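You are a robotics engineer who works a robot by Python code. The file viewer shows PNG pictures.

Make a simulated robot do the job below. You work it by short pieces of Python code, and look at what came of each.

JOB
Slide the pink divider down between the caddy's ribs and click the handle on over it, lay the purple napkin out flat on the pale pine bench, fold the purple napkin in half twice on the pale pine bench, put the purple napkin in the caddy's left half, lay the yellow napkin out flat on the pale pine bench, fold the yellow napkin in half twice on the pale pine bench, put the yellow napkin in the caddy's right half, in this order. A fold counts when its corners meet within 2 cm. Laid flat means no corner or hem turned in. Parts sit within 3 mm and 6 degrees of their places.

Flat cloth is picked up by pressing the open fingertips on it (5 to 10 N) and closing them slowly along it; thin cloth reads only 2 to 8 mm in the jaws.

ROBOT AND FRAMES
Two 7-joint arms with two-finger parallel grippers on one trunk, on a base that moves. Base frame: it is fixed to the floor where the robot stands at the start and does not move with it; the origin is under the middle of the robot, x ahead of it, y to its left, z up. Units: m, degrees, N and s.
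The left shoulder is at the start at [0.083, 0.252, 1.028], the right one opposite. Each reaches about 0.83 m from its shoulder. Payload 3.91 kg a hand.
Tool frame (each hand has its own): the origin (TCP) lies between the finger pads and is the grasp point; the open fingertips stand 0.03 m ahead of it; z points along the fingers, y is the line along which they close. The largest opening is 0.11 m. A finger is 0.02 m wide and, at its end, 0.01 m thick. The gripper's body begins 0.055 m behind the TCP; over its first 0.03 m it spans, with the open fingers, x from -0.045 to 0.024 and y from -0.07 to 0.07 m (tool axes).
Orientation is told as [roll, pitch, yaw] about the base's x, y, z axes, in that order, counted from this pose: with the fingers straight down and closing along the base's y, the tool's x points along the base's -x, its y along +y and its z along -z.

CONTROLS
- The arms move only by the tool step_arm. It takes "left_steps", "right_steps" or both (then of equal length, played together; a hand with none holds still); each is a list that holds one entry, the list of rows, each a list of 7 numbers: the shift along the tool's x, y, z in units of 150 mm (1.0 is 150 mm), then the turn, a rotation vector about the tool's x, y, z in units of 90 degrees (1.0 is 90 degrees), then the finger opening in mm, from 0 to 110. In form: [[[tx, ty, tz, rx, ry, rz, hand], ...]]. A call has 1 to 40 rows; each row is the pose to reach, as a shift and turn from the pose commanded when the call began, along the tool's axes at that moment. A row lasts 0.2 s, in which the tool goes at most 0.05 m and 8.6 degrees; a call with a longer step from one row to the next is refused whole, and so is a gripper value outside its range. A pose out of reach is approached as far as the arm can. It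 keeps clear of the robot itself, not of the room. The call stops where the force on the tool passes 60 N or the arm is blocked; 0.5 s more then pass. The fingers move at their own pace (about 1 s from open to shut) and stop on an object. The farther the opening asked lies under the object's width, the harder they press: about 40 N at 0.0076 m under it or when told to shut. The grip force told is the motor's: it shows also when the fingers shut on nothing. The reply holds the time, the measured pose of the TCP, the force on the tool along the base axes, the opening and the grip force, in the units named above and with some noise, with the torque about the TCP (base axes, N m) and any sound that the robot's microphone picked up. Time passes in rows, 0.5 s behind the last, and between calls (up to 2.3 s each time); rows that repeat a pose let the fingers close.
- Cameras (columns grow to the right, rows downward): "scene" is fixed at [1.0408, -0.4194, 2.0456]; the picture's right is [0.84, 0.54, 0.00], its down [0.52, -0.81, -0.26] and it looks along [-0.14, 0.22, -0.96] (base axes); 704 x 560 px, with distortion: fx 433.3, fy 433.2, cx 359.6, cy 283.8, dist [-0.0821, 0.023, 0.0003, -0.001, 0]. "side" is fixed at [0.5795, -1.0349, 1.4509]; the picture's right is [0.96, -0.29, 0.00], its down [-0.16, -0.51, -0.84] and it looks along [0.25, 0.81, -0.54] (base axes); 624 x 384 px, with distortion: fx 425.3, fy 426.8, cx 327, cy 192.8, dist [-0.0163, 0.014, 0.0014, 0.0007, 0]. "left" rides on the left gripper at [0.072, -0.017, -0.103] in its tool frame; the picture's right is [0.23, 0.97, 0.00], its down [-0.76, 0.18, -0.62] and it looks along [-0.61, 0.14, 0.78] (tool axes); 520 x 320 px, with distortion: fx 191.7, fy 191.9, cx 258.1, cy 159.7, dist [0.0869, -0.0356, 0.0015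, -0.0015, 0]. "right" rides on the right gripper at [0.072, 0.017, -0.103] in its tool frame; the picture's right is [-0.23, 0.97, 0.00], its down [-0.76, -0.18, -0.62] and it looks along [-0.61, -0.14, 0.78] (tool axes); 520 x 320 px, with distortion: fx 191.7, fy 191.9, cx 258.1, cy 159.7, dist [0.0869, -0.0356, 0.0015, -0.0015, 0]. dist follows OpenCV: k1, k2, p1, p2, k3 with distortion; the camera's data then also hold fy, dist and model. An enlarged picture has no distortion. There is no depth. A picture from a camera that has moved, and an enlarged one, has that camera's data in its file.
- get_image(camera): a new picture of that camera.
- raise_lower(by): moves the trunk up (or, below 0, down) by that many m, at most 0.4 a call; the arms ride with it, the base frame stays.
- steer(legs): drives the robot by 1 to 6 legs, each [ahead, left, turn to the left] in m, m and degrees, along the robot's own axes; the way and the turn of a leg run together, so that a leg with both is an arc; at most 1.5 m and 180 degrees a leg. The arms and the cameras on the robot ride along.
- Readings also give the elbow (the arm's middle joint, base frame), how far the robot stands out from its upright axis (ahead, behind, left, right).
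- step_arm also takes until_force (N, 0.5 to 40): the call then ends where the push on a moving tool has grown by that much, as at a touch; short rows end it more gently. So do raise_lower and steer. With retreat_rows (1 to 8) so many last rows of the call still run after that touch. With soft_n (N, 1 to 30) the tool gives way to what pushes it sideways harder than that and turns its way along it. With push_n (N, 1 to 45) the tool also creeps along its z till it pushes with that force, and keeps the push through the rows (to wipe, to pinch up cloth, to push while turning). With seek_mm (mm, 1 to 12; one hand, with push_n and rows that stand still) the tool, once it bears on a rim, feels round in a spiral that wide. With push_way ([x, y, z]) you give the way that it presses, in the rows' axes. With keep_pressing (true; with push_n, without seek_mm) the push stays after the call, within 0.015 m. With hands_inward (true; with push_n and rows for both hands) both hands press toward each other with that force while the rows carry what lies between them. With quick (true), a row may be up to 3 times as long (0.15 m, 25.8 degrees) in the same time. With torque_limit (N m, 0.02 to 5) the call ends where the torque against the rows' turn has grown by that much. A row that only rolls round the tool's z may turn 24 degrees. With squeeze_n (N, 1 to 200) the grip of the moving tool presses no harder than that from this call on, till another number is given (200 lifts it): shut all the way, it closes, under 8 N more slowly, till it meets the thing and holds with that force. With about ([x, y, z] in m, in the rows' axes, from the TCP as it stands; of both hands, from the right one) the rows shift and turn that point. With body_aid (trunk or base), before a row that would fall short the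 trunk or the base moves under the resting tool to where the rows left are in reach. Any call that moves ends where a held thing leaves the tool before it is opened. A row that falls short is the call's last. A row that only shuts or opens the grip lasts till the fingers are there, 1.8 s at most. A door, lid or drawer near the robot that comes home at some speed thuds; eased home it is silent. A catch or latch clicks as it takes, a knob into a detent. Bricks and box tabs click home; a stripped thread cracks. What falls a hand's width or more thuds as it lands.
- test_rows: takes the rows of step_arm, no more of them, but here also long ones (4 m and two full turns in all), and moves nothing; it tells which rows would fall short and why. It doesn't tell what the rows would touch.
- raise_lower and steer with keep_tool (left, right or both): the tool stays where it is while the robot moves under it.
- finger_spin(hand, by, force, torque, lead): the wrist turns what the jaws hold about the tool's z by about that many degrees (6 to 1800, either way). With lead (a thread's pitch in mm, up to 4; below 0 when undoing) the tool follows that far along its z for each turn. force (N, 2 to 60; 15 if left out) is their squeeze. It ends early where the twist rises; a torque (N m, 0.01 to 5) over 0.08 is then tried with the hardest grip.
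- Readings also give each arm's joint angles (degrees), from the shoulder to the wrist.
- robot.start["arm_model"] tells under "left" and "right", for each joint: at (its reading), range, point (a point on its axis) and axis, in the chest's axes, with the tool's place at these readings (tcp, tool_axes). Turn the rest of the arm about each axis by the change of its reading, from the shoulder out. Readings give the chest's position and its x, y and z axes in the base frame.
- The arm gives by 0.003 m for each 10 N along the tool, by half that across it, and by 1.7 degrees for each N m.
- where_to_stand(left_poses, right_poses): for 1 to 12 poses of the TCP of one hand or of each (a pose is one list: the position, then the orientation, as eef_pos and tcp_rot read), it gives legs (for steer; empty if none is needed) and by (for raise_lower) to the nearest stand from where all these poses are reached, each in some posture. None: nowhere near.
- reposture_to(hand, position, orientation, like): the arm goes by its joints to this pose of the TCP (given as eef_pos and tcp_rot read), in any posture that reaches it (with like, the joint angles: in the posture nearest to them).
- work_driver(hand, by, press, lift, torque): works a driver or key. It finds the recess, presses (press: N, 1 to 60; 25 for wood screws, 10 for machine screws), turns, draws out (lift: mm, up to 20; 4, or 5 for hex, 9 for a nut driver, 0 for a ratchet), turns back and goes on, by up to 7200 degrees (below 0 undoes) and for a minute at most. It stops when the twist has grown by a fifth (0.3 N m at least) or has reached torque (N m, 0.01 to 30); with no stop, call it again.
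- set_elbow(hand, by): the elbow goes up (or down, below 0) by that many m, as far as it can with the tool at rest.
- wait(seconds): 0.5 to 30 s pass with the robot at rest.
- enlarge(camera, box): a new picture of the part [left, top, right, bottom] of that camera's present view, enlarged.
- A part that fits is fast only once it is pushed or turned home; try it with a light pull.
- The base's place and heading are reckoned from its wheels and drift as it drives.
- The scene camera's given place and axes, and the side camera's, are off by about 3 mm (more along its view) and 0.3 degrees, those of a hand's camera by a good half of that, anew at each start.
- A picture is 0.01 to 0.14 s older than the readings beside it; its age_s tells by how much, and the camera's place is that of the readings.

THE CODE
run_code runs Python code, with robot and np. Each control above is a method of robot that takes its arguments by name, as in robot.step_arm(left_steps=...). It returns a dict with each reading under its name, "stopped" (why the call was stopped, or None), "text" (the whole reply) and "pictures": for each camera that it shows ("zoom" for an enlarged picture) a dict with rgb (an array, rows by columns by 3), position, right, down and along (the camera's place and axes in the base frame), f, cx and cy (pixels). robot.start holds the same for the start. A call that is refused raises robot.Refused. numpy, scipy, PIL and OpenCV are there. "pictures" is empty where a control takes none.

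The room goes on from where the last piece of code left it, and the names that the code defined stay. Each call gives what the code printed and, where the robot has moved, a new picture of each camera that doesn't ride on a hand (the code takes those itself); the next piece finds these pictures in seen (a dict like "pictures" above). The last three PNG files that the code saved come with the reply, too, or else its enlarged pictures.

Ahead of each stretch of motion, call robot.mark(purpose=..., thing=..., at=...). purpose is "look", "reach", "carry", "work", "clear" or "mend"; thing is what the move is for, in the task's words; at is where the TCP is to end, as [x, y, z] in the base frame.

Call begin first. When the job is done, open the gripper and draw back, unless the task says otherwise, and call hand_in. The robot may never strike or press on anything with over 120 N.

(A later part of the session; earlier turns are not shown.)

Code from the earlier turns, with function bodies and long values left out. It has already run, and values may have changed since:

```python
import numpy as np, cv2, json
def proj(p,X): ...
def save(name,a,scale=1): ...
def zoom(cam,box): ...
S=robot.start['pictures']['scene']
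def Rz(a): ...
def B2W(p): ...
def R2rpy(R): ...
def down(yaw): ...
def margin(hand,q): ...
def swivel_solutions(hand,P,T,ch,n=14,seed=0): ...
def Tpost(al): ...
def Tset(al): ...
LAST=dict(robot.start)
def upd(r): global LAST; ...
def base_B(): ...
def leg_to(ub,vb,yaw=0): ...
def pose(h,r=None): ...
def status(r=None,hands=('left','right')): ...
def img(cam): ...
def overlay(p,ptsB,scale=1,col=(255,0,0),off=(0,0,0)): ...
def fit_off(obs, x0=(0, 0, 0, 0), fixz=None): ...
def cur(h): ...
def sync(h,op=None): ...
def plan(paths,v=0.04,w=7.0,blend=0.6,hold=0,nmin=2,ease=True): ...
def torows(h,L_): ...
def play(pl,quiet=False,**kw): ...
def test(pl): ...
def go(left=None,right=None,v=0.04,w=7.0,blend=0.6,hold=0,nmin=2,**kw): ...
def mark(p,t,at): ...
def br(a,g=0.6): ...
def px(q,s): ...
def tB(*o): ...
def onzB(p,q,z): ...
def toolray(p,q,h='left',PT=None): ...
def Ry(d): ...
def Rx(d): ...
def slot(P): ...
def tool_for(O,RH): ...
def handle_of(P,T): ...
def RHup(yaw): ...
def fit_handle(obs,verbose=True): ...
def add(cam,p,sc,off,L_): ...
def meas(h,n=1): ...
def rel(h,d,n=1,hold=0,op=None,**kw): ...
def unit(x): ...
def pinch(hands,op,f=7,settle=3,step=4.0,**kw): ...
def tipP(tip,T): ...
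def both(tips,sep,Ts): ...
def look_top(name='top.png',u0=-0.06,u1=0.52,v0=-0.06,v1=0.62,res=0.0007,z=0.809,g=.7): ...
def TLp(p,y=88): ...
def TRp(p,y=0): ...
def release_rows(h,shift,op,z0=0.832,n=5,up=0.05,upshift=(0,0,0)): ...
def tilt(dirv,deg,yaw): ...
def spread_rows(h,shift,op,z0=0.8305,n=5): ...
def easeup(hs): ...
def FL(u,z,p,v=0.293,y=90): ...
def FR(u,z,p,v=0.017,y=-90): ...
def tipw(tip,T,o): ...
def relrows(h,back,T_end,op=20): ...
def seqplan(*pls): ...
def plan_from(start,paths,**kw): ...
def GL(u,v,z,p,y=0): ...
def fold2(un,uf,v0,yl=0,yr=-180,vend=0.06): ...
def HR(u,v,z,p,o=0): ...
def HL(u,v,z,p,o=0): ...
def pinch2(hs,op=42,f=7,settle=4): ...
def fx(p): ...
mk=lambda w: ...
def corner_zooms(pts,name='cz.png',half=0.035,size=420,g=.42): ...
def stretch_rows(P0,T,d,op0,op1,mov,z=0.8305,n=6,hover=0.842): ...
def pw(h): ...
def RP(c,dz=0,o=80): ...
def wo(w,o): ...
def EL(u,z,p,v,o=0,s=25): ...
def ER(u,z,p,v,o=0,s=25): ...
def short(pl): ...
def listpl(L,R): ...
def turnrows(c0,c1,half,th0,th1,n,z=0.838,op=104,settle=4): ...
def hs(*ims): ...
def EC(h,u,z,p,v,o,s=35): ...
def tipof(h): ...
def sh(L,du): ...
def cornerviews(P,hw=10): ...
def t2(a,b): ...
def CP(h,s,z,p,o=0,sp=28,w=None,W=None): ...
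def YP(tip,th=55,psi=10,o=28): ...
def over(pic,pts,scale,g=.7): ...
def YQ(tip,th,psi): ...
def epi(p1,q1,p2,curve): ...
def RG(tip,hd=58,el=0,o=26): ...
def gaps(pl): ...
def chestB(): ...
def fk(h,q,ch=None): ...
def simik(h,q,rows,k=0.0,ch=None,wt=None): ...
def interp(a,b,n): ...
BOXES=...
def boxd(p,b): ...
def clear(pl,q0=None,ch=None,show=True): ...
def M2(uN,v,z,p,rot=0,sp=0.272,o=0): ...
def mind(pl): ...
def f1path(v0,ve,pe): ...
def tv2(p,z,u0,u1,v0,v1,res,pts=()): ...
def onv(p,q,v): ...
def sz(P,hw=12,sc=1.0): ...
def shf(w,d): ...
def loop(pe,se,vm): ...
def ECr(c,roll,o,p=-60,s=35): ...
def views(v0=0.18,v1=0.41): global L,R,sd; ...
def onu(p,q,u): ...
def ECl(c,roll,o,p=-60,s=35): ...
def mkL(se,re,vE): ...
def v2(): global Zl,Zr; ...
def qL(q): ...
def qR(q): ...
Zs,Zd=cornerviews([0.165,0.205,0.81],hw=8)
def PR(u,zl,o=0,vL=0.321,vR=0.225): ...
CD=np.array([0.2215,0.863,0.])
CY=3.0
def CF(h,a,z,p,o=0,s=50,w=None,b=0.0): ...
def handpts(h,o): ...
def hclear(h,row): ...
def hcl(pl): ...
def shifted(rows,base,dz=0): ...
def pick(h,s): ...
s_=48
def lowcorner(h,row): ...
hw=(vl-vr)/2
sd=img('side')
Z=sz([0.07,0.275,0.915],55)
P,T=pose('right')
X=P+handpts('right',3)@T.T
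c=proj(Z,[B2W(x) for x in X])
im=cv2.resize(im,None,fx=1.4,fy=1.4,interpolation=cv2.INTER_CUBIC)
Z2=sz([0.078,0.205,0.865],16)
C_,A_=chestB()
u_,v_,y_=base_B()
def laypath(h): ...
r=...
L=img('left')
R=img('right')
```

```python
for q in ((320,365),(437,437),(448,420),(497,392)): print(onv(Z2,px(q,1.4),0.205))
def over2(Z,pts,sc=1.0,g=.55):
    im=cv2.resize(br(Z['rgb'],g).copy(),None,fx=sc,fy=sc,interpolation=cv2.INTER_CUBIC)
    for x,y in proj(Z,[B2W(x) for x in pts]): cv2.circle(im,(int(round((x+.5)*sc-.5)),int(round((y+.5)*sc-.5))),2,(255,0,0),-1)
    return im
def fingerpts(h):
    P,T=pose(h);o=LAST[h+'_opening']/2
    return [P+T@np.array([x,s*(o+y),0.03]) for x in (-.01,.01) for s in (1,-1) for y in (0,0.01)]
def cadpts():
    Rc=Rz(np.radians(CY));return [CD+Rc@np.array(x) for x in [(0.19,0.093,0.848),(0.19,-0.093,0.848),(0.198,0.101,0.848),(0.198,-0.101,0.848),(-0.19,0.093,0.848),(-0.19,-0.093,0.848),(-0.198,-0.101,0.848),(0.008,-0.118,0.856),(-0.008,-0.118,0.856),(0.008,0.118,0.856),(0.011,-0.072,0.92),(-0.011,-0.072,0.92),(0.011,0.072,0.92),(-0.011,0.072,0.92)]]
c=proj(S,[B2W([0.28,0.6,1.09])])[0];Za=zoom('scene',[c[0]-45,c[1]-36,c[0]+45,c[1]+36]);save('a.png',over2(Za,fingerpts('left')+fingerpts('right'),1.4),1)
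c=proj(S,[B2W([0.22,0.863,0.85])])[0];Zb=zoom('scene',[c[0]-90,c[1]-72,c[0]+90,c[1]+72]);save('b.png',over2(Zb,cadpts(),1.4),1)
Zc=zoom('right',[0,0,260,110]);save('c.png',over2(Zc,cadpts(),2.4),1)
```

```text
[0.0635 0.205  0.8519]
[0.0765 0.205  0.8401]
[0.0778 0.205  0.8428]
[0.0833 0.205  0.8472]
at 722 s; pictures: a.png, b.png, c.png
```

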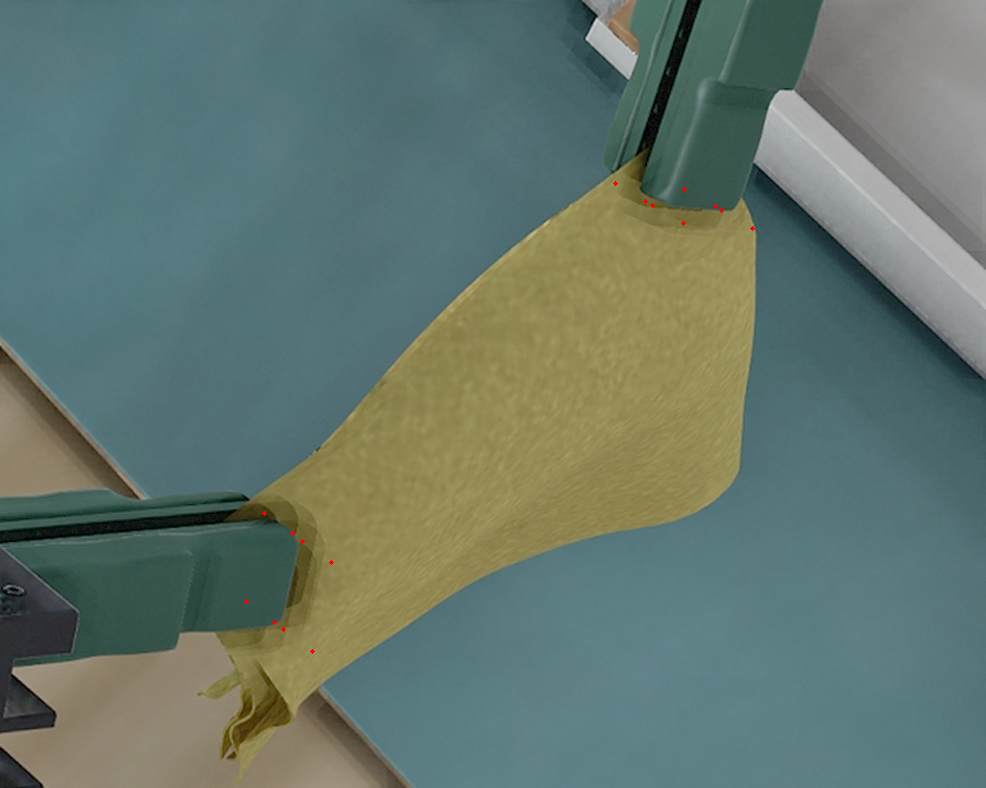

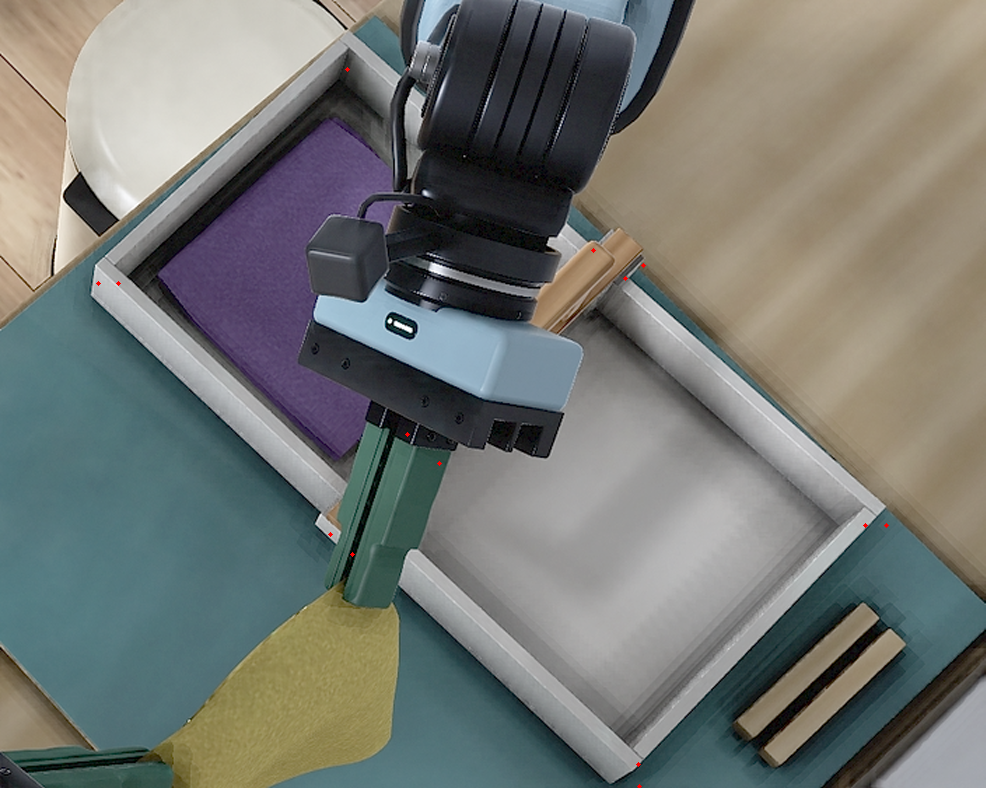

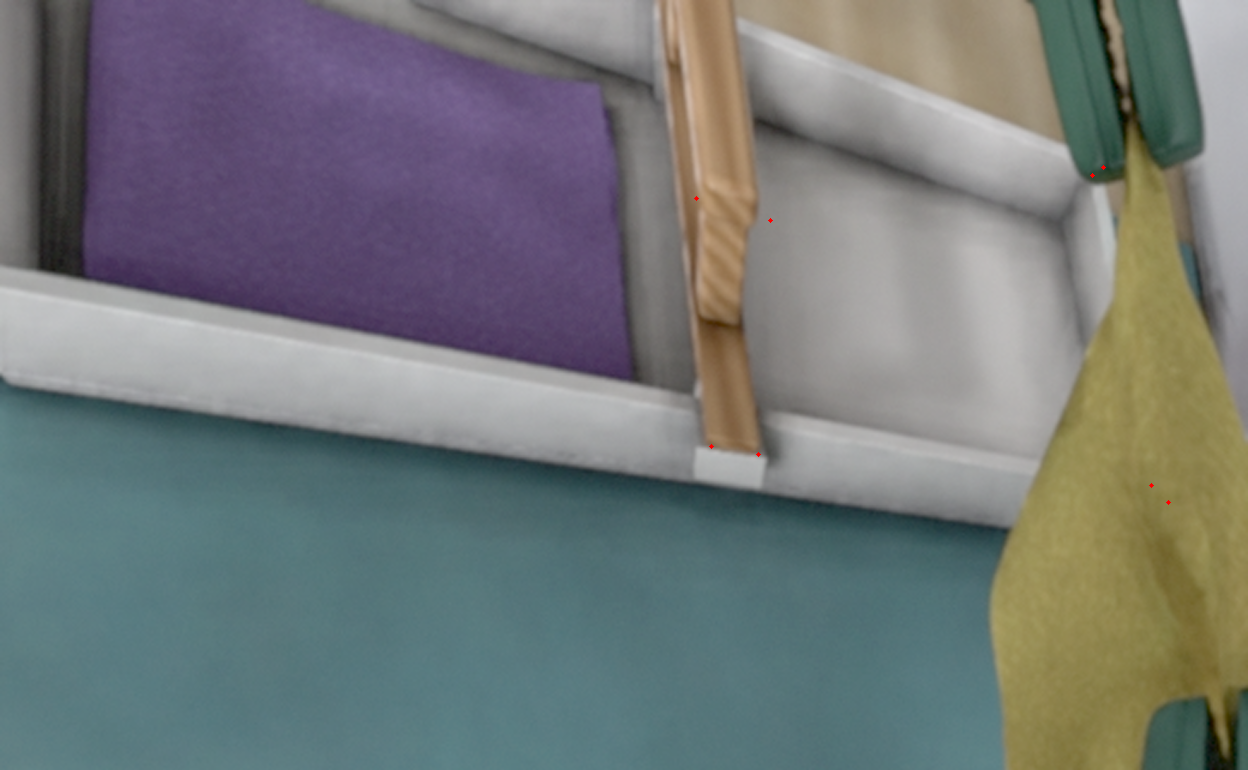

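```python
CD=np.array([0.220,0.866,0.]);b_=0.001
pl=plan({h:[CF(h,0.115,1.045,-42,0,s_,b=-0.08),CF(h,0.122,1.01,-43,0,s_,b=b_-0.004),CF(h,0.127,0.972,-44,0,s_,b=b_)] for h in ('left','right')},v=[0.028,0.022,0.014],w=6,blend=0.8,hold=1)
print(short(pl),len(pl['left']),gaps(pl).min(),gaps(pl).max());q=clear(pl);hcl(pl)
rest=plan_from(pl,{h:[CF(h,0.152,0.946,-46,0,s_,b=b_),CF(h,0.125,0.935,-49,0,s_,b=b_),CF(h,0.10,0.917,-52,0,s_,b=b_),CF(h,0.063,0.87,-52,0,s_,b=b_),CF(h,0.063,0.882,-52,20,s_,hw+0.03,b_)] for h in pl},v=0.03)
print(short(seqplan(pl,rest)));clear(rest,q);hcl(rest)
print(np.round([((a[0]+0.03*a[1][:,2]+b[0]+0.03*b[1][:,2])/2) for a,b in zip(pl['left'],pl['right'])],3).tolist())
```

```text
OK 18 0.125 0.126
left min clear 0.136 ('handle', 16) end q [  67.   55.  -25.   83.  -74.   64. -103.] elb [-0.07  1.11  1.01] maxerr 0.0000
right min clear 0.149 ('handle', 17) end q [  91.   -6.  -60.   66. -126.   44.  -54.] elb [0.08 0.4  1.01] maxerr 0.0000
left {'wallL': (105, 16), 'wallR': (189, 16), 'end': (129, 16), 'beam': (102, 16), 'grip': (66, 16), 'bench': (134, 16), 'room': (129, 16)}
right {'wallL': (188, 16), 'wallR': (104, 16), 'end': (129, 16), 'beam': (102, 16), 'grip': (65, 16), 'bench': (134, 16), 'room': (129, 16)}
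OK
left min clear 0.080 ('table', 6) end q [  38.   59.  -11.   91.  -65.   51. -125.] elb [-0.15  1.13  0.97] maxerr 0.0000
right min clear 0.066 ('bench', 7) end q [  74.    4.  -64.   85. -147.   38.  -47.] elb [0.04 0.34 0.92] maxerr 0.0000
left {'wallL': (12, 7), 'wallR': (151, 5), 'end': (97, 2), 'beam': (11, 5), 'grip': (20, 6), 'bench': (31, 6), 'room': (118, 1)}
right {'wallL': (149, 5), 'wallR': (13, 7), 'end': (97, 2), 'beam': (10, 5), 'grip': (19, 6), 'bench': (31, 6), 'room': (118, 1)}
[[0.281, 0.605, 1.09], [0.286, 0.624, 1.086], [0.294, 0.648, 1.08], [0.302, 0.672, 1.074], [0.309, 0.697, 1.068], [0.317, 0.721, 1.062], [0.324, 0.746, 1.056], [0.332, 0.77, 1.05], [0.337, 0.792, 1.043], [0.34, 0.812, 1.036], [0.341, 0.831, 1.027], [0.341, 0.849, 1.019], [0.342, 0.863, 1.009], [0.344, 0.87, 0.997], [0.345, 0.872, 0.985], [0.346, 0.873, 0.975], [0.347, 0.874, 0.972], [0.347, 0.874, 0.972]]
at 722 s; pictures: scene, side
```

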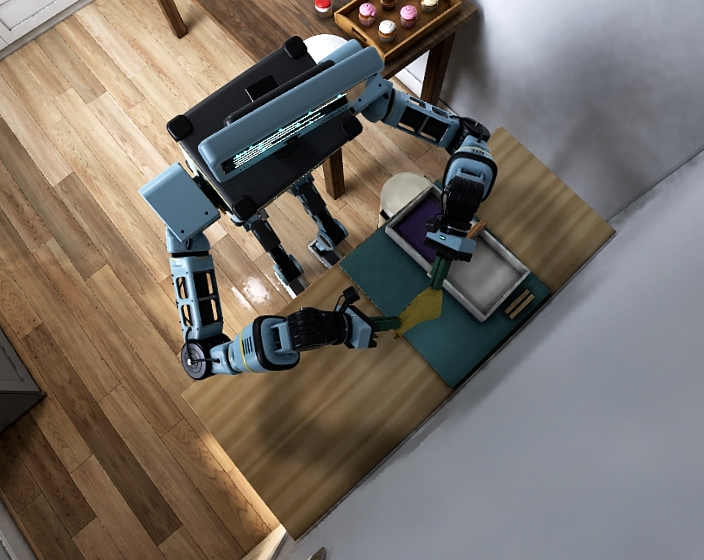

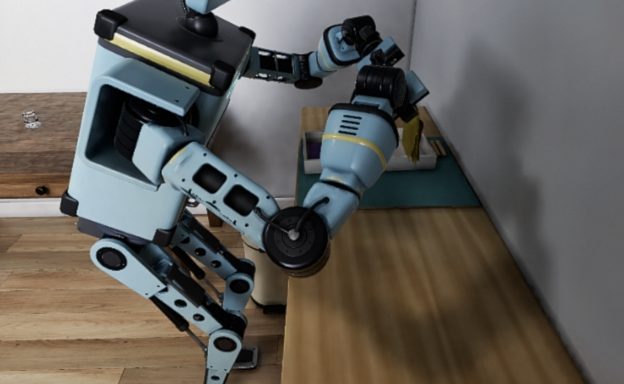

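```python
mark('carry','yellow napkin',(pl['left'][-1][0]+pl['right'][-1][0])/2)
r=play(pl)
def cadviews():
    global sd,L,R,Zs,Zd
    c=proj(S,[B2W([0.32,0.87,0.87])])[0];Zs=zoom('scene',[c[0]-58,c[1]-46,c[0]+58,c[1]+46]);save('a.png',br(Zs['rgb'],.55),1.3)
    sd=img('side');Zd=sz([0.32,0.87,0.88],34);save('b.png',br(Zd['rgb'],.55),1.4)
    L=img('left');R=img('right');save('c.png',hs(zoom('left',[130,0,400,190])['rgb'],zoom('right',[120,0,390,190])['rgb']),1.5)
cadviews()
```

```text
left [0.331  0.9548 0.9861] [-55.4  32.3  55.4] F [-1.   0.6  0.2] M [ 0.01 -0.01 -0.04] open 0.0022 grip 40.5 q [  68.   55.  -24.   83.  -74.   64. -104.] elb [-0.06  1.11  1.01]
right [0.3372 0.7915 0.9851] [ 55.2  32.5 -49.5] F [-1.2  1.1 -0.3] M [-0.   -0.03  0.06] open 0.0035 grip 39.8 q [  91.   -6.  -61.   66. -126.   44.  -54.] elb [0.09 0.39 1.01]
stopped None base [-0.283  0.59  -0.363] chest [-0.237  0.592  1.15 ] t 725.5
["left joints allow a turn about the tool's z of: [70.0, -290.0]", "right joints allow a turn about the tool's z of: [100.0, -230.0]", 'stops so far: 1']
at 726 s; pictures: scene, side, a.png, b.png, c.png
```

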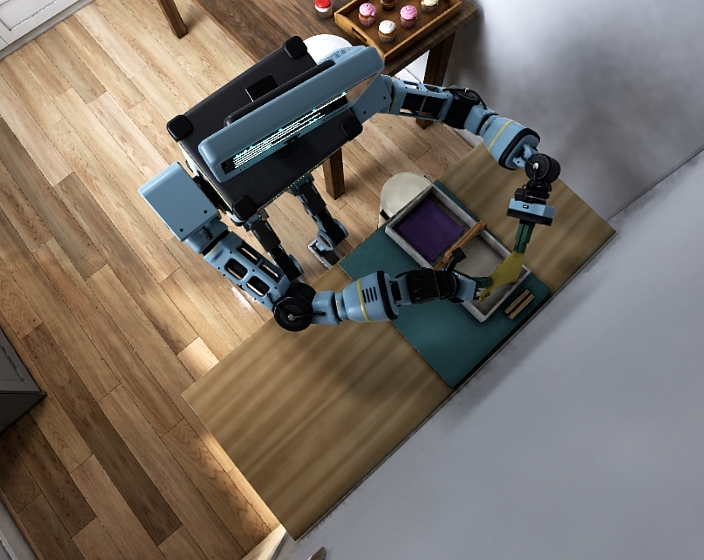

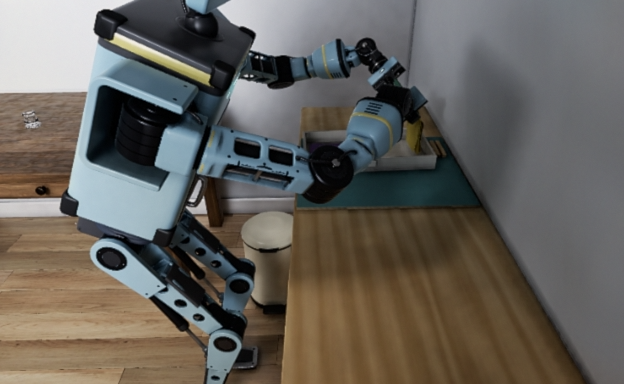

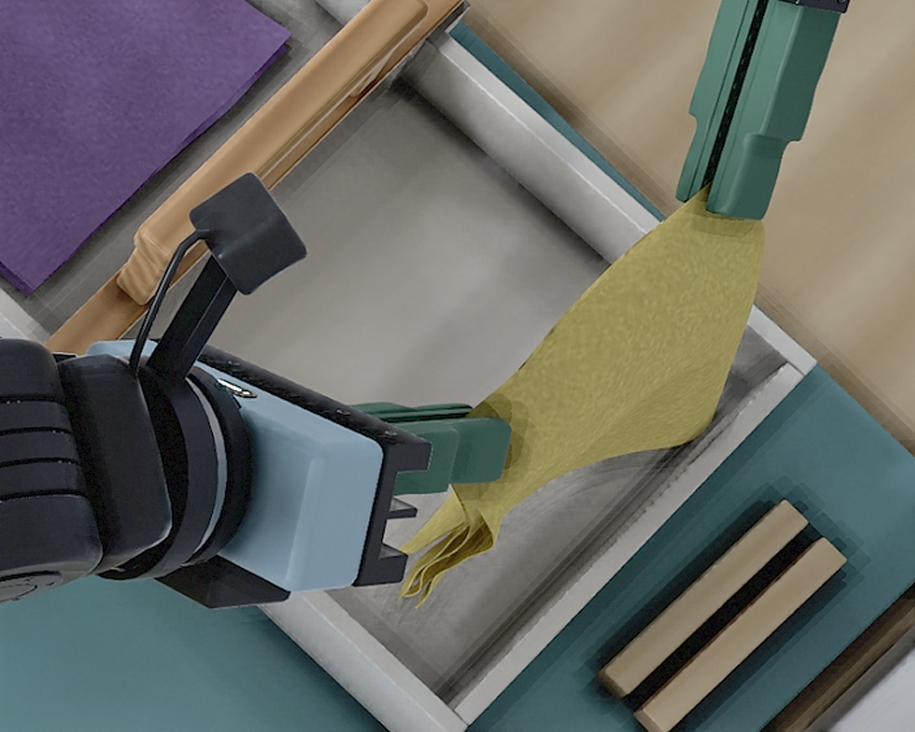

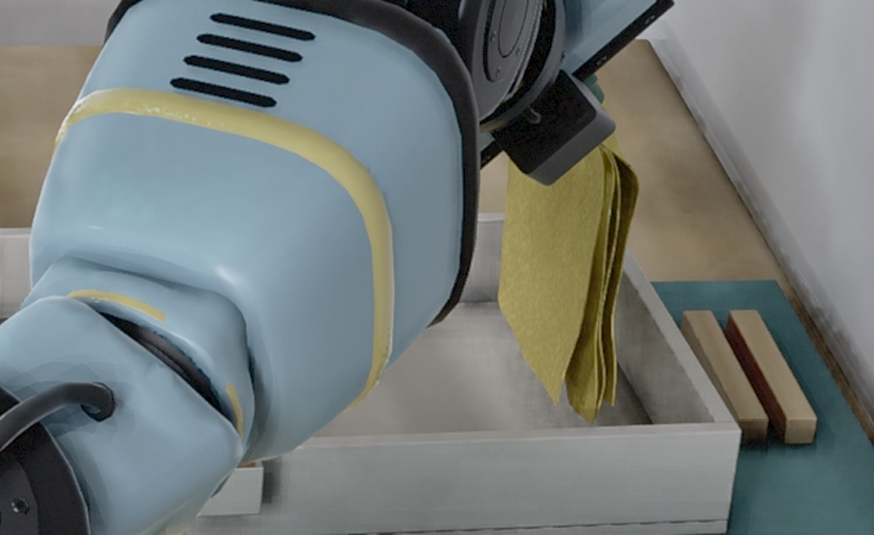

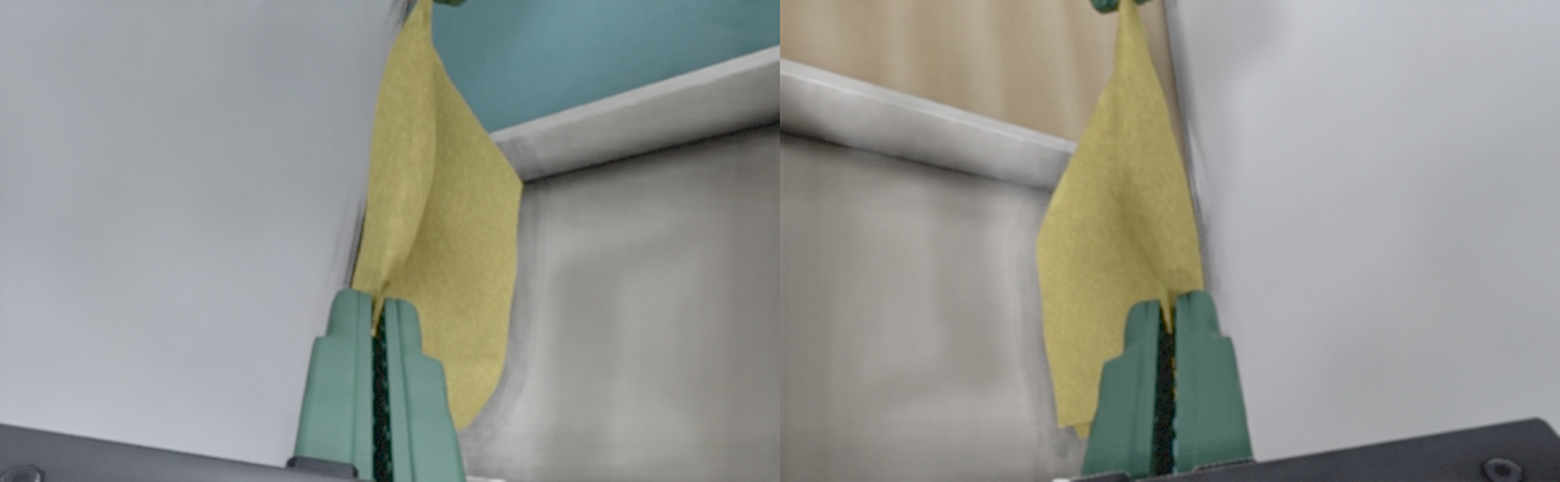

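```python
import inspect
def toC(P,off=(0,0,0)): return (np.array(P)+off-CD)@Rz(np.radians(CY))
so=np.array([0.005,-0.001,0])
ZL=zoom('left',[130,0,400,190]);ZR=zoom('right',[120,0,390,190]);print(ZL['rgb'].shape)
print('L2 right',toC(onzB(Zs,px((402,597),1.3),0.838),so),'L4 right',toC(onzB(Zs,px((418,607),1.3),0.845),so),'top pair left',toC(onzB(Zs,px((708,432),1.3),0.85),so))
for n,q,v in (('L1r',(558,405),0.80),('L2r',(592,421),0.80),('L4r',(614,405),0.805),('low pair left',(500,300),0.93)): print(n,toC(onv(Zd,px(q,1.4),v),so))
print('wall corner side',toC(onzB(Zd,px((723,425),1.4),0.848)),'scene',toC(onzB(Zs,px((455,707),1.3),0.848),so),toC(onzB(Zs,px((790,362),1.3),0.848),so))
for z in (0.835,0.845,0.855): print(z,'lowpair left (R cam)',toC(onzB(ZR,px((1038-780,243),1.5),z)),'L1 right (L cam)',toC(onzB(ZL,px((523,183),1.5),z)),'L1 right(R cam)',toC(onzB(ZR,px((1058-780,429),1.5),z)))
print(toC(tipof('left')),toC(tipof('right')))
```

```text
(321, 520, 3)
L2 right [ 0.1483 -0.071   0.838 ] L4 right [ 0.1547 -0.0722  0.845 ] top pair left [0.1863 0.0535 0.85  ]
L1r [ 0.1382 -0.0743  0.8567]
L2r [ 0.1522 -0.0751  0.8496]
L4r [ 0.1616 -0.0706  0.8539]
low pair left [0.1471 0.0554 0.8398]
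wall corner side [ 0.1982 -0.0778  0.848 ] scene [ 0.1887 -0.0919  0.848 ] [0.1905 0.0974 0.848 ]
0.835 lowpair left (R cam) [0.1406 0.0409 0.835 ] L1 right (L cam) [ 0.1396 -0.0781  0.835 ] L1 right(R cam) [ 0.1398 -0.0663  0.835 ]
0.845 lowpair left (R cam) [0.1366 0.0349 0.845 ] L1 right (L cam) [ 0.1356 -0.0706  0.845 ] L1 right(R cam) [ 0.1357 -0.068   0.845 ]
0.855 lowpair left (R cam) [0.1325 0.0289 0.855 ] L1 right (L cam) [ 0.1316 -0.0632  0.855 ] L1 right(R cam) [ 0.1317 -0.0697  0.855 ]
[0.127  0.0596 0.972 ] [ 0.127  -0.0576  0.972 ]
at 726 s; pictures: 1620_zoom.png, 1621_zoom.png
```

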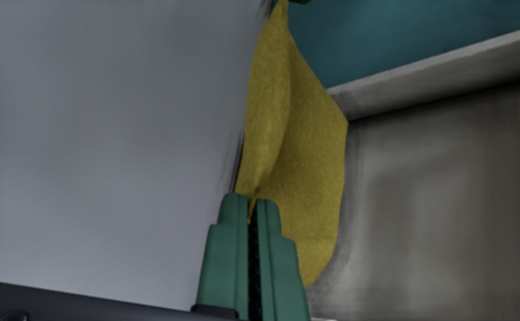

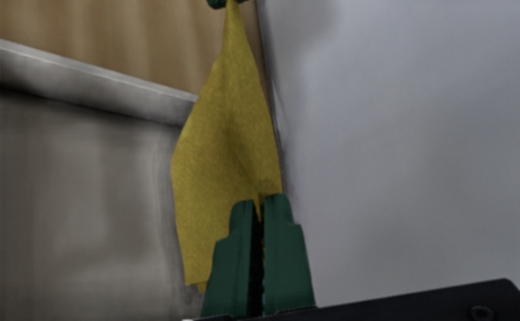

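```python
path=[(0.130,0.960,-44),(0.153,0.948,-45),(0.150,0.943,-46),(0.127,0.934,-49),(0.104,0.919,-51),(0.085,0.900,-52)]
pl=plan({h:[CF(h,a,z,p,0,s_,b=b_) for a,z,p in path] for h in ('left','right')},v=[0.010,0.011,0.005,0.011,0.012,0.012],w=5,blend=0.35,hold=1)
print(short(pl),len(pl['left']));q=clear(pl);hcl(pl)
print(np.round([toC(a[0]+0.03*a[1][:,2])[[0,2]] for a in pl['left']],3).tolist())
if short(pl)=='OK':
    mark('carry','yellow napkin',(pl['left'][-1][0]+pl['right'][-1][0])/2)
    r=play(pl);cadviews()
```

```text
OK 15
left min clear 0.096 ('table', 13) end q [  46.   57.  -16.   92.  -70.   51. -118.] elb [-0.13  1.12  0.97] maxerr 0.0000
right min clear 0.089 ('bench', 13) end q [  79.   -2.  -64.   77. -145.   37.  -49.] elb [0.05 0.38 0.95] maxerr 0.0000
left {'wallL': (38, 13), 'wallR': (153, 13), 'end': (92, 5), 'beam': (20, 13), 'grip': (32, 13), 'bench': (53, 13), 'room': (106, 4)}
right {'wallL': (151, 13), 'wallR': (36, 13), 'end': (92, 5), 'beam': (19, 13), 'grip': (31, 13), 'bench': (53, 13), 'room': (106, 4)}
[[0.128, 0.97], [0.13, 0.963], [0.137, 0.956], [0.147, 0.951], [0.152, 0.947], [0.148, 0.943], [0.14, 0.939], [0.13, 0.935], [0.12, 0.93], [0.111, 0.923], [0.101, 0.916], [0.093, 0.908], [0.087, 0.902], [0.085, 0.9], [0.085, 0.9]]
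left [0.286  0.953  0.9125] [-62.4  27.1  51.9] F [0.1 0.8 0.4] M [ 0.03  0.01 -0.04] open 0.0022 grip 39.5 q [  46.   57.  -16.   92.  -70.   51. -118.] elb [-0.13  1.12  0.97]
right [0.2932 0.7908 0.9144] [ 62.  27. -46.] F [0.  0.9 0.8] M [-0.04  0.03  0.01] open 0.0035 grip 40.1 q [  79.   -2.  -65.   77. -145.   37.  -48.] elb [0.05 0.38 0.95]
stopped None base [-0.283  0.59  -0.363] chest [-0.237  0.592  1.15 ] t 729.1
["left joints allow a turn about the tool's z of: [50.0, -350.0]", "right joints allow a turn about the tool's z of: [80.0, -190.0]", 'stops so far: 1']
at 729 s; pictures: scene, side, a.png, b.png, c.png
```

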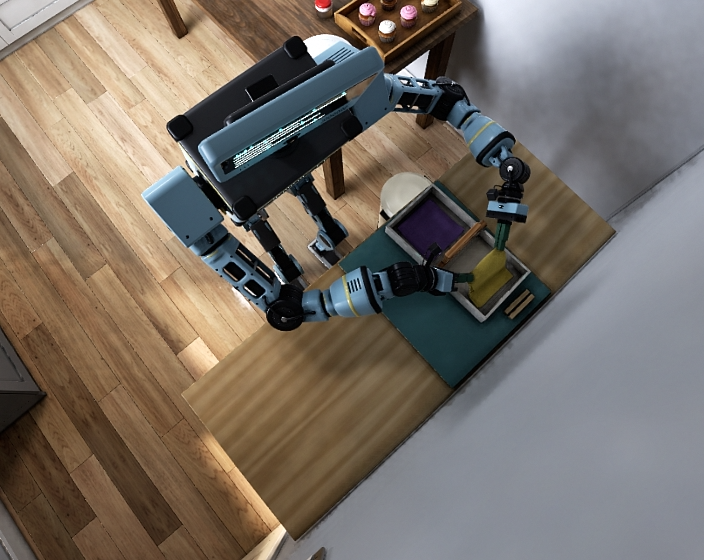

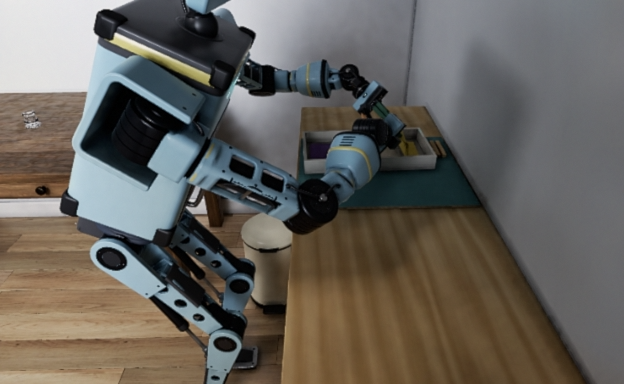

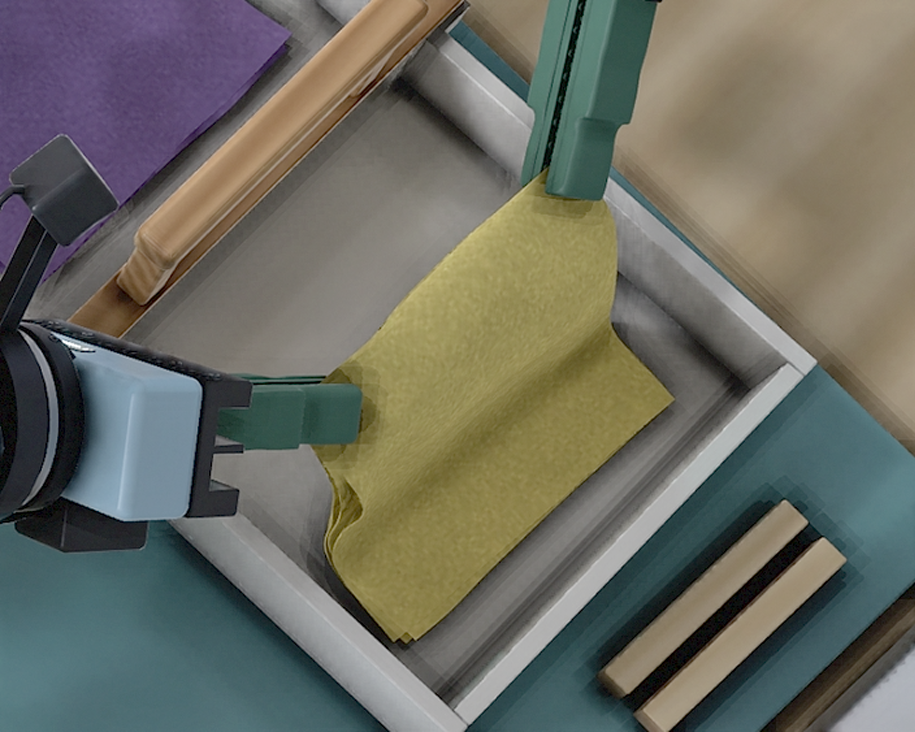

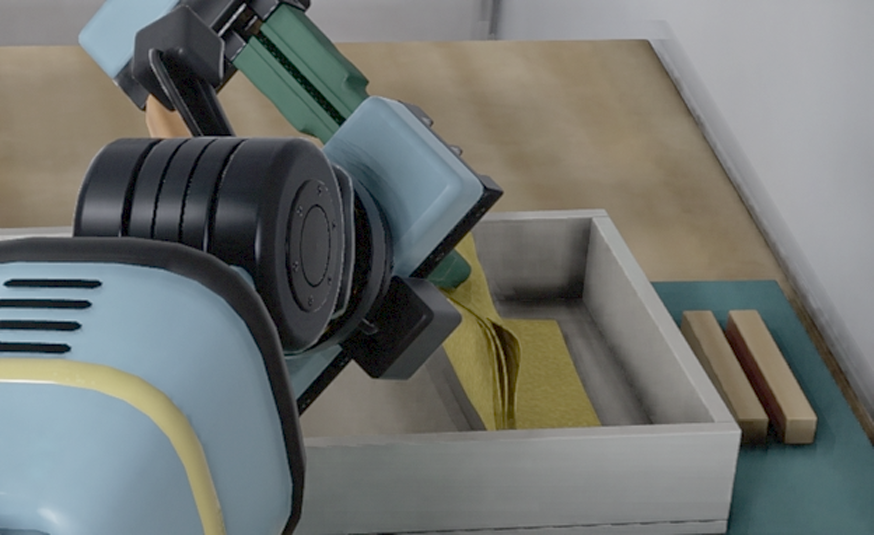

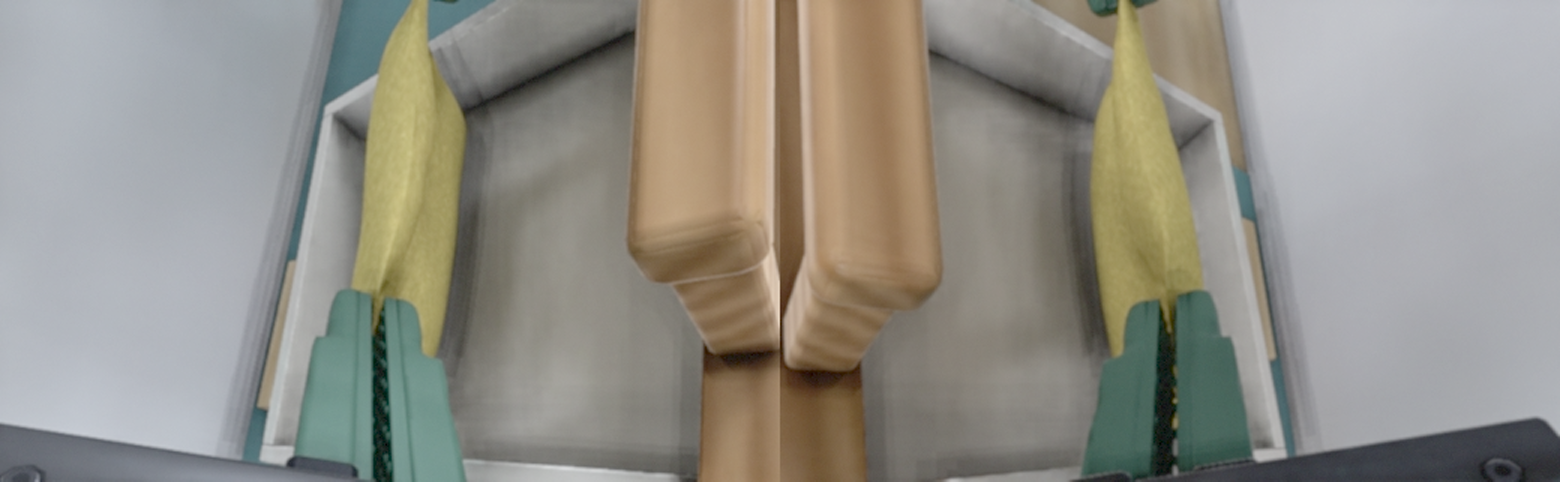

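```python
for n,q in (('r a',(396,641)),('r b',(405,645)),('r c',(414,639)),('left',(675,400)),('mid',(540,520)),('left side',(612,325))): print(n,toC(onzB(Zs,px(q,1.3),0.815),so))
ZL=zoom('left',[130,0,520,320]);ZR=zoom('right',[0,0,390,320])
def hpts():
    Rc=Rz(np.radians(CY));X=[(sa*0.011,sb*0.072,0.92) for sa in (1,-1) for sb in (1,-1)]+[(sa*0.009,b,0.856) for sa in (1,-1) for b in np.arange(-0.12,0.121,0.02)]+[(a,sb*0.093,0.848) for a in np.arange(0.02,0.2,0.02) for sb in (1,-1)]
    return [CD+Rc@np.array(x) for x in X]
save('c.png',np.hstack([over2(ZL,hpts(),1.8),over2(ZR,hpts(),1.8)]),1)
for a,z,p in ((0.063,0.870,-52),(0.055,0.872,-52),(0.055,0.872,-48),(0.05,0.874,-50)):
    print(a,z,p);hcl({'left':[CF('left',a,z,p,0,s_,b=b_),CF('left',a,z,p,16,s_,b=b_),CF('left',a,z+0.006,p,16,s_,hw+0.014,b_),CF('left',a,z+0.012,p,16,s_,hw+0.028,b_)]})
```

```text
r a [ 0.1587 -0.0771  0.815 ]
r b [ 0.1622 -0.0759  0.815 ]
r c [ 0.163  -0.0717  0.815 ]
left [0.1716 0.0708 0.815 ]
mid [ 0.1662 -0.0025  0.815 ]
left side [0.1349 0.0767 0.815 ]
0.063 0.87 -52
left {'wallL': (12, 1), 'wallR': (146, 1), 'end': (115, 1), 'beam': (8, 0), 'grip': (13, 1), 'bench': (23, 0), 'room': (202, 0)}
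0.055 0.872 -52
left {'wallL': (14, 1), 'wallR': (147, 1), 'end': (123, 1), 'beam': (12, 0), 'grip': (7, 1), 'bench': (25, 0), 'room': (210, 3)}
0.055 0.872 -48
left {'wallL': (16, 2), 'wallR': (147, 1), 'end': (122, 1), 'beam': (15, 1), 'grip': (7, 1), 'bench': (30, 0), 'room': (206, 3)}
0.05 0.874 -50
left {'wallL': (17, 1), 'wallR': (147, 1), 'end': (128, 1), 'beam': (13, 1), 'grip': (3, 1), 'bench': (29, 0), 'room': (213, 0)}
at 729 s; pictures: c.png
```

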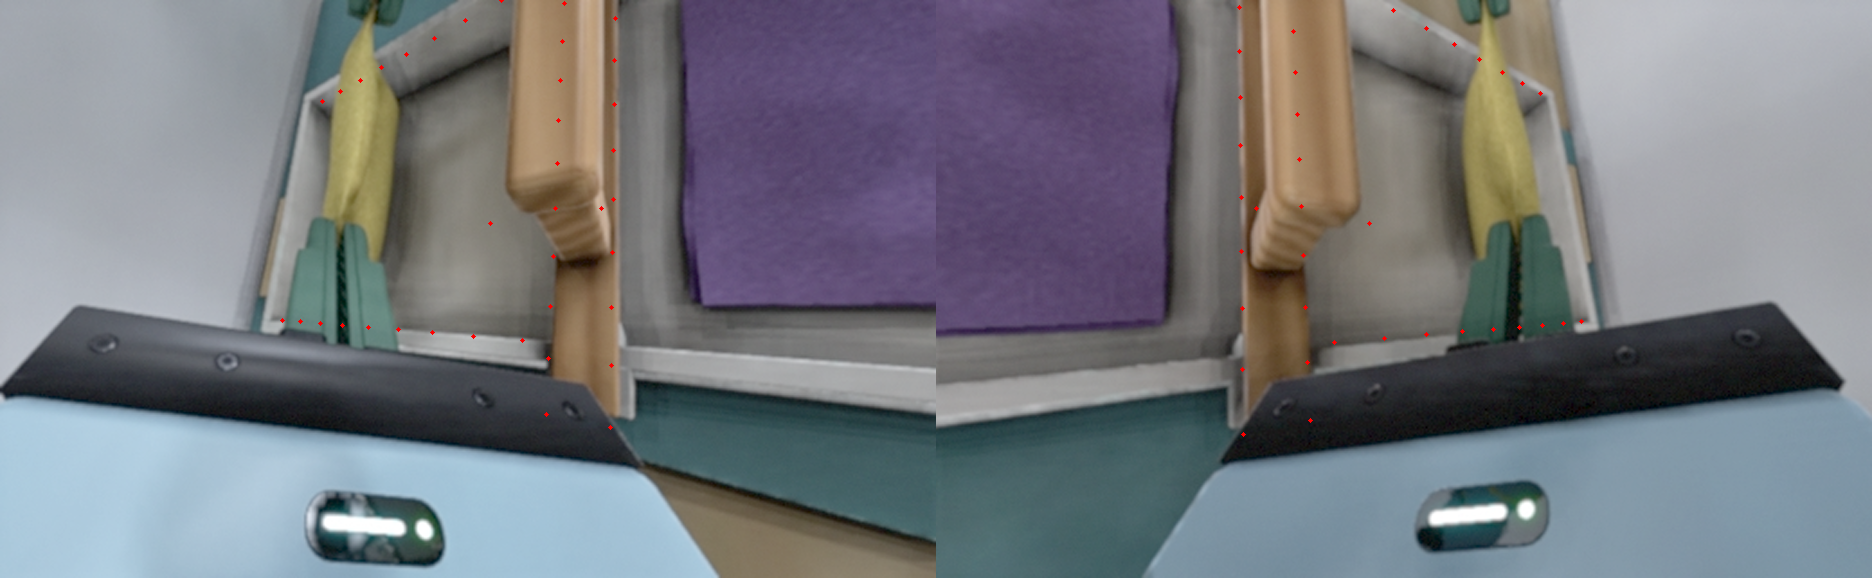

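```python
path=[(0.068,0.885,-51),(0.054,0.873,-50)]
pl=plan({h:[CF(h,a,z,p,0,s_,b=b_) for a,z,p in path] for h in ('left','right')},v=0.010,w=5,blend=0.35,hold=1)
print(short(pl),len(pl['left']));q=clear(pl);hcl(pl)
if short(pl)=='OK':
    mark('carry','yellow napkin',(pl['left'][-1][0]+pl['right'][-1][0])/2)
    r=play(pl);cadviews()
```

```text
OK 8
left min clear 0.079 ('table', 7) end q [  37.   59.  -14.   96.  -68.   48. -119.] elb [-0.16  1.13  0.97] maxerr 0.0000
right min clear 0.066 ('bench', 6) end q [  74.   -1.  -65.   81. -149.   39.  -45.] elb [0.03 0.37 0.92] maxerr 0.0000
left {'wallL': (18, 6), 'wallR': (147, 6), 'end': (108, 0), 'beam': (12, 3), 'grip': (9, 6), 'bench': (28, 6), 'room': (182, 0)}
right {'wallL': (145, 6), 'wallR': (17, 6), 'end': (108, 0), 'beam': (11, 3), 'grip': (8, 6), 'bench': (28, 6), 'room': (182, 0)}
left [0.2555 0.9508 0.8856] [-60.7  28.4  52.5] F [-0.8  0.1  0.4] M [-0.01 -0.   -0.06] open 0.0022 grip 40.3 q [  38.   59.  -14.   96.  -68.   48. -119.] elb [-0.16  1.12  0.97]
right [0.2641 0.787  0.8865] [ 60.9  28.4 -46.4] F [-0.1  0.4 -0.8] M [-0.03 -0.01  0.01] open 0.0035 grip 40.4 q [  74.   -1.  -65.   82. -149.   39.  -45.] elb [0.03 0.37 0.92]
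stopped None base [-0.283  0.59  -0.363] chest [-0.237  0.592  1.15 ] t 731.0
["left joints allow a turn about the tool's z of: [50.0, -320.0]", "right joints allow a turn about the tool's z of: [70.0, -180.0]", 'stops so far: 1']
at 731 s; pictures: scene, side, a.png, b.png, c.png
```

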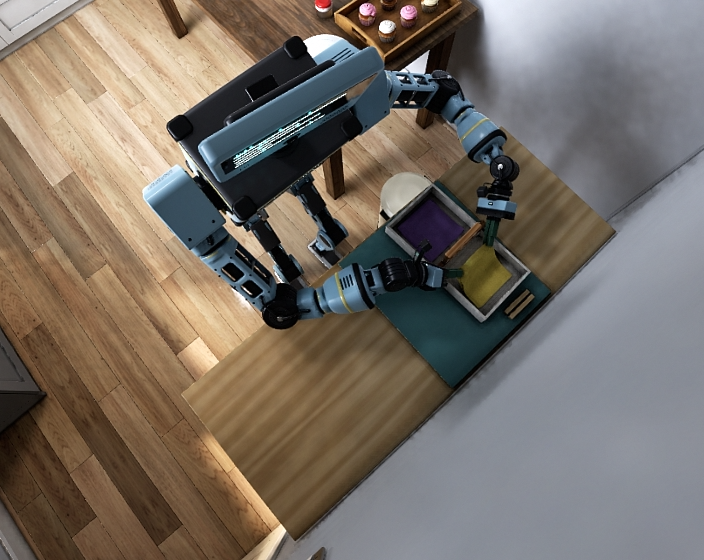

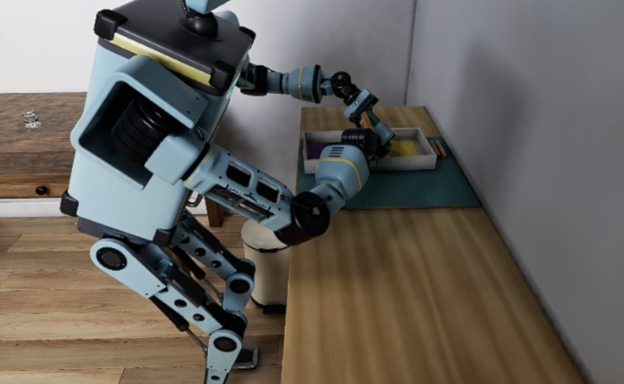

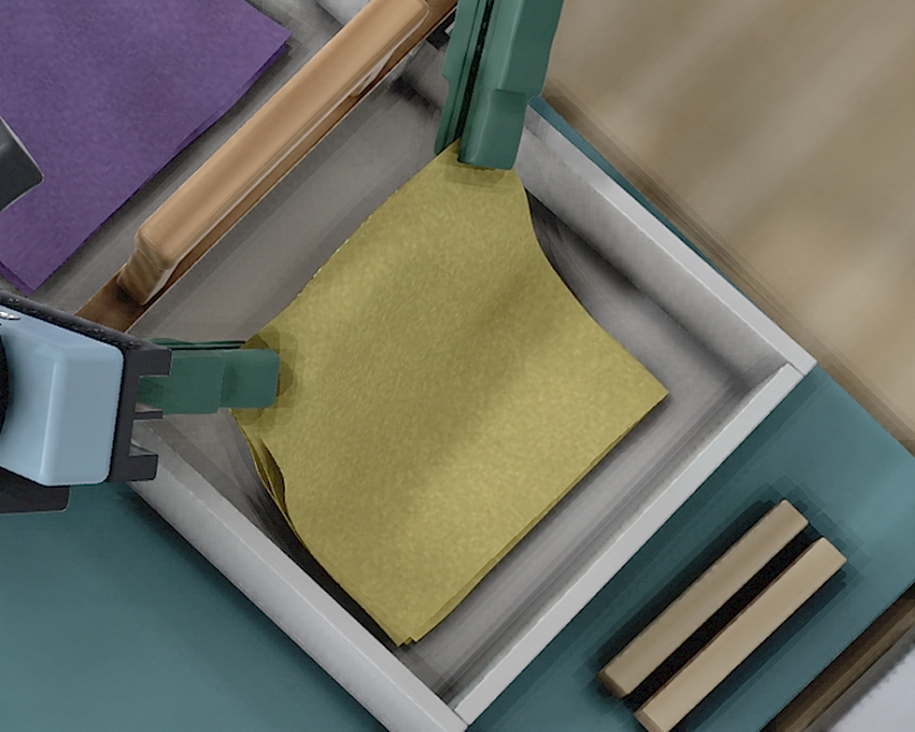

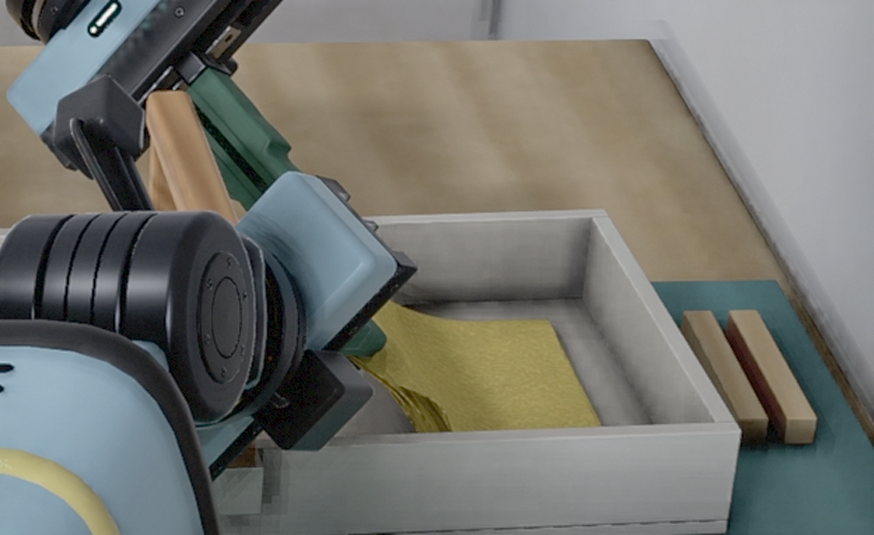

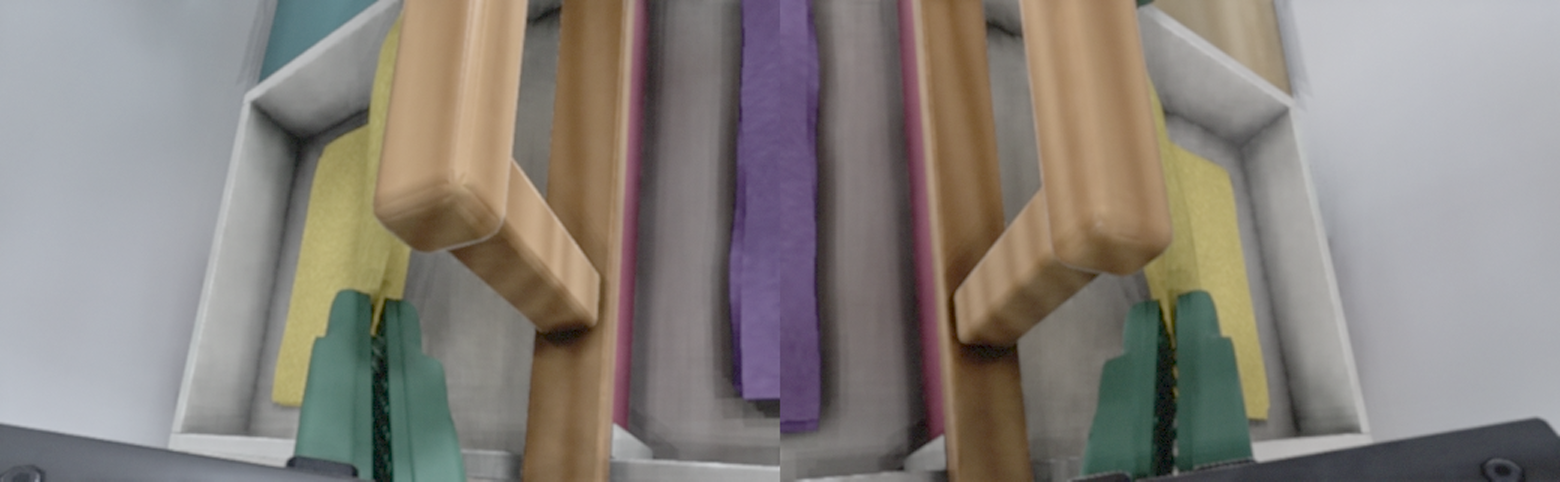

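```python
pl={h:[CF(h,0.054,0.874,-50,10,s_,b=b_),CF(h,0.053,0.875,-50,18,s_,b=b_)] for h in ('left','right')}
p2=plan_from(pl,{h:[CF(h,0.049,0.877,-50,18,s_,hw+0.014,b_),CF(h,0.045,0.881,-50,18,s_,hw+0.032,b_),CF(h,0.055,0.915,-48,30,s_,hw+0.045,b_),CF(h,0.075,0.955,-42,30,s_,hw+0.05,b_)] for h in ('left','right')},v=[0.008,0.010,0.02,0.025],w=5,blend=0.4,hold=1)
pl=seqplan(pl,p2)
print(short(pl),len(pl['left']));q=clear(pl);hcl(pl)
if short(pl)=='OK':
    mark('clear','yellow napkin',(pl['left'][-1][0]+pl['right'][-1][0])/2)
    r=play(pl);cadviews()
    save('c.png',hs(L['rgb'],R['rgb']),1.8)
```

```text
OK 13
left min clear 0.079 ('table', 0) end q [  54.   64.  -17.   88.  -66.   64. -108.] elb [-0.12  1.14  1.02] maxerr 0.0000
right min clear 0.062 ('bench', 5) end q [  84.    5.  -60.   87. -131.   51.  -46.] elb [0.07 0.34 0.97] maxerr 0.0000
left {'wallL': (12, 6), 'wallR': (147, 1), 'end': (125, 1), 'beam': (14, 6), 'grip': (5, 1), 'bench': (29, 0), 'room': (179, 11)}
right {'wallL': (145, 1), 'wallR': (12, 6), 'end': (125, 1), 'beam': (13, 0), 'grip': (4, 1), 'bench': (29, 0), 'room': (179, 11)}
left [0.2755 1.0012 0.9706] [-53.3  33.3  56.2] F [-1.   0.1  0.5] M [0.01 0.01 0.  ] open 0.0306 grip 0.1 q [  54.   64.  -17.   87.  -66.   64. -108.] elb [-0.12  1.14  1.02]
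right [0.2889 0.7385 0.97  ] [ 53.3  33.3 -50.6] F [ 0.5 -0.5 -0.3] M [-0.01 -0.01  0.01] open 0.0294 grip 0.0 q [  84.    5.  -60.   87. -132.   51.  -46.] elb [0.07 0.33 0.97]
stopped None base [-0.283  0.59  -0.363] chest [-0.237  0.592  1.15 ] t 733.7
["left joints allow a turn about the tool's z of: [60.0, -290.0]", "right joints allow a turn about the tool's z of: [120.0, -220.0]", 'stops so far: 1']
at 734 s; pictures: scene, side, a.png, b.png, c.png
```

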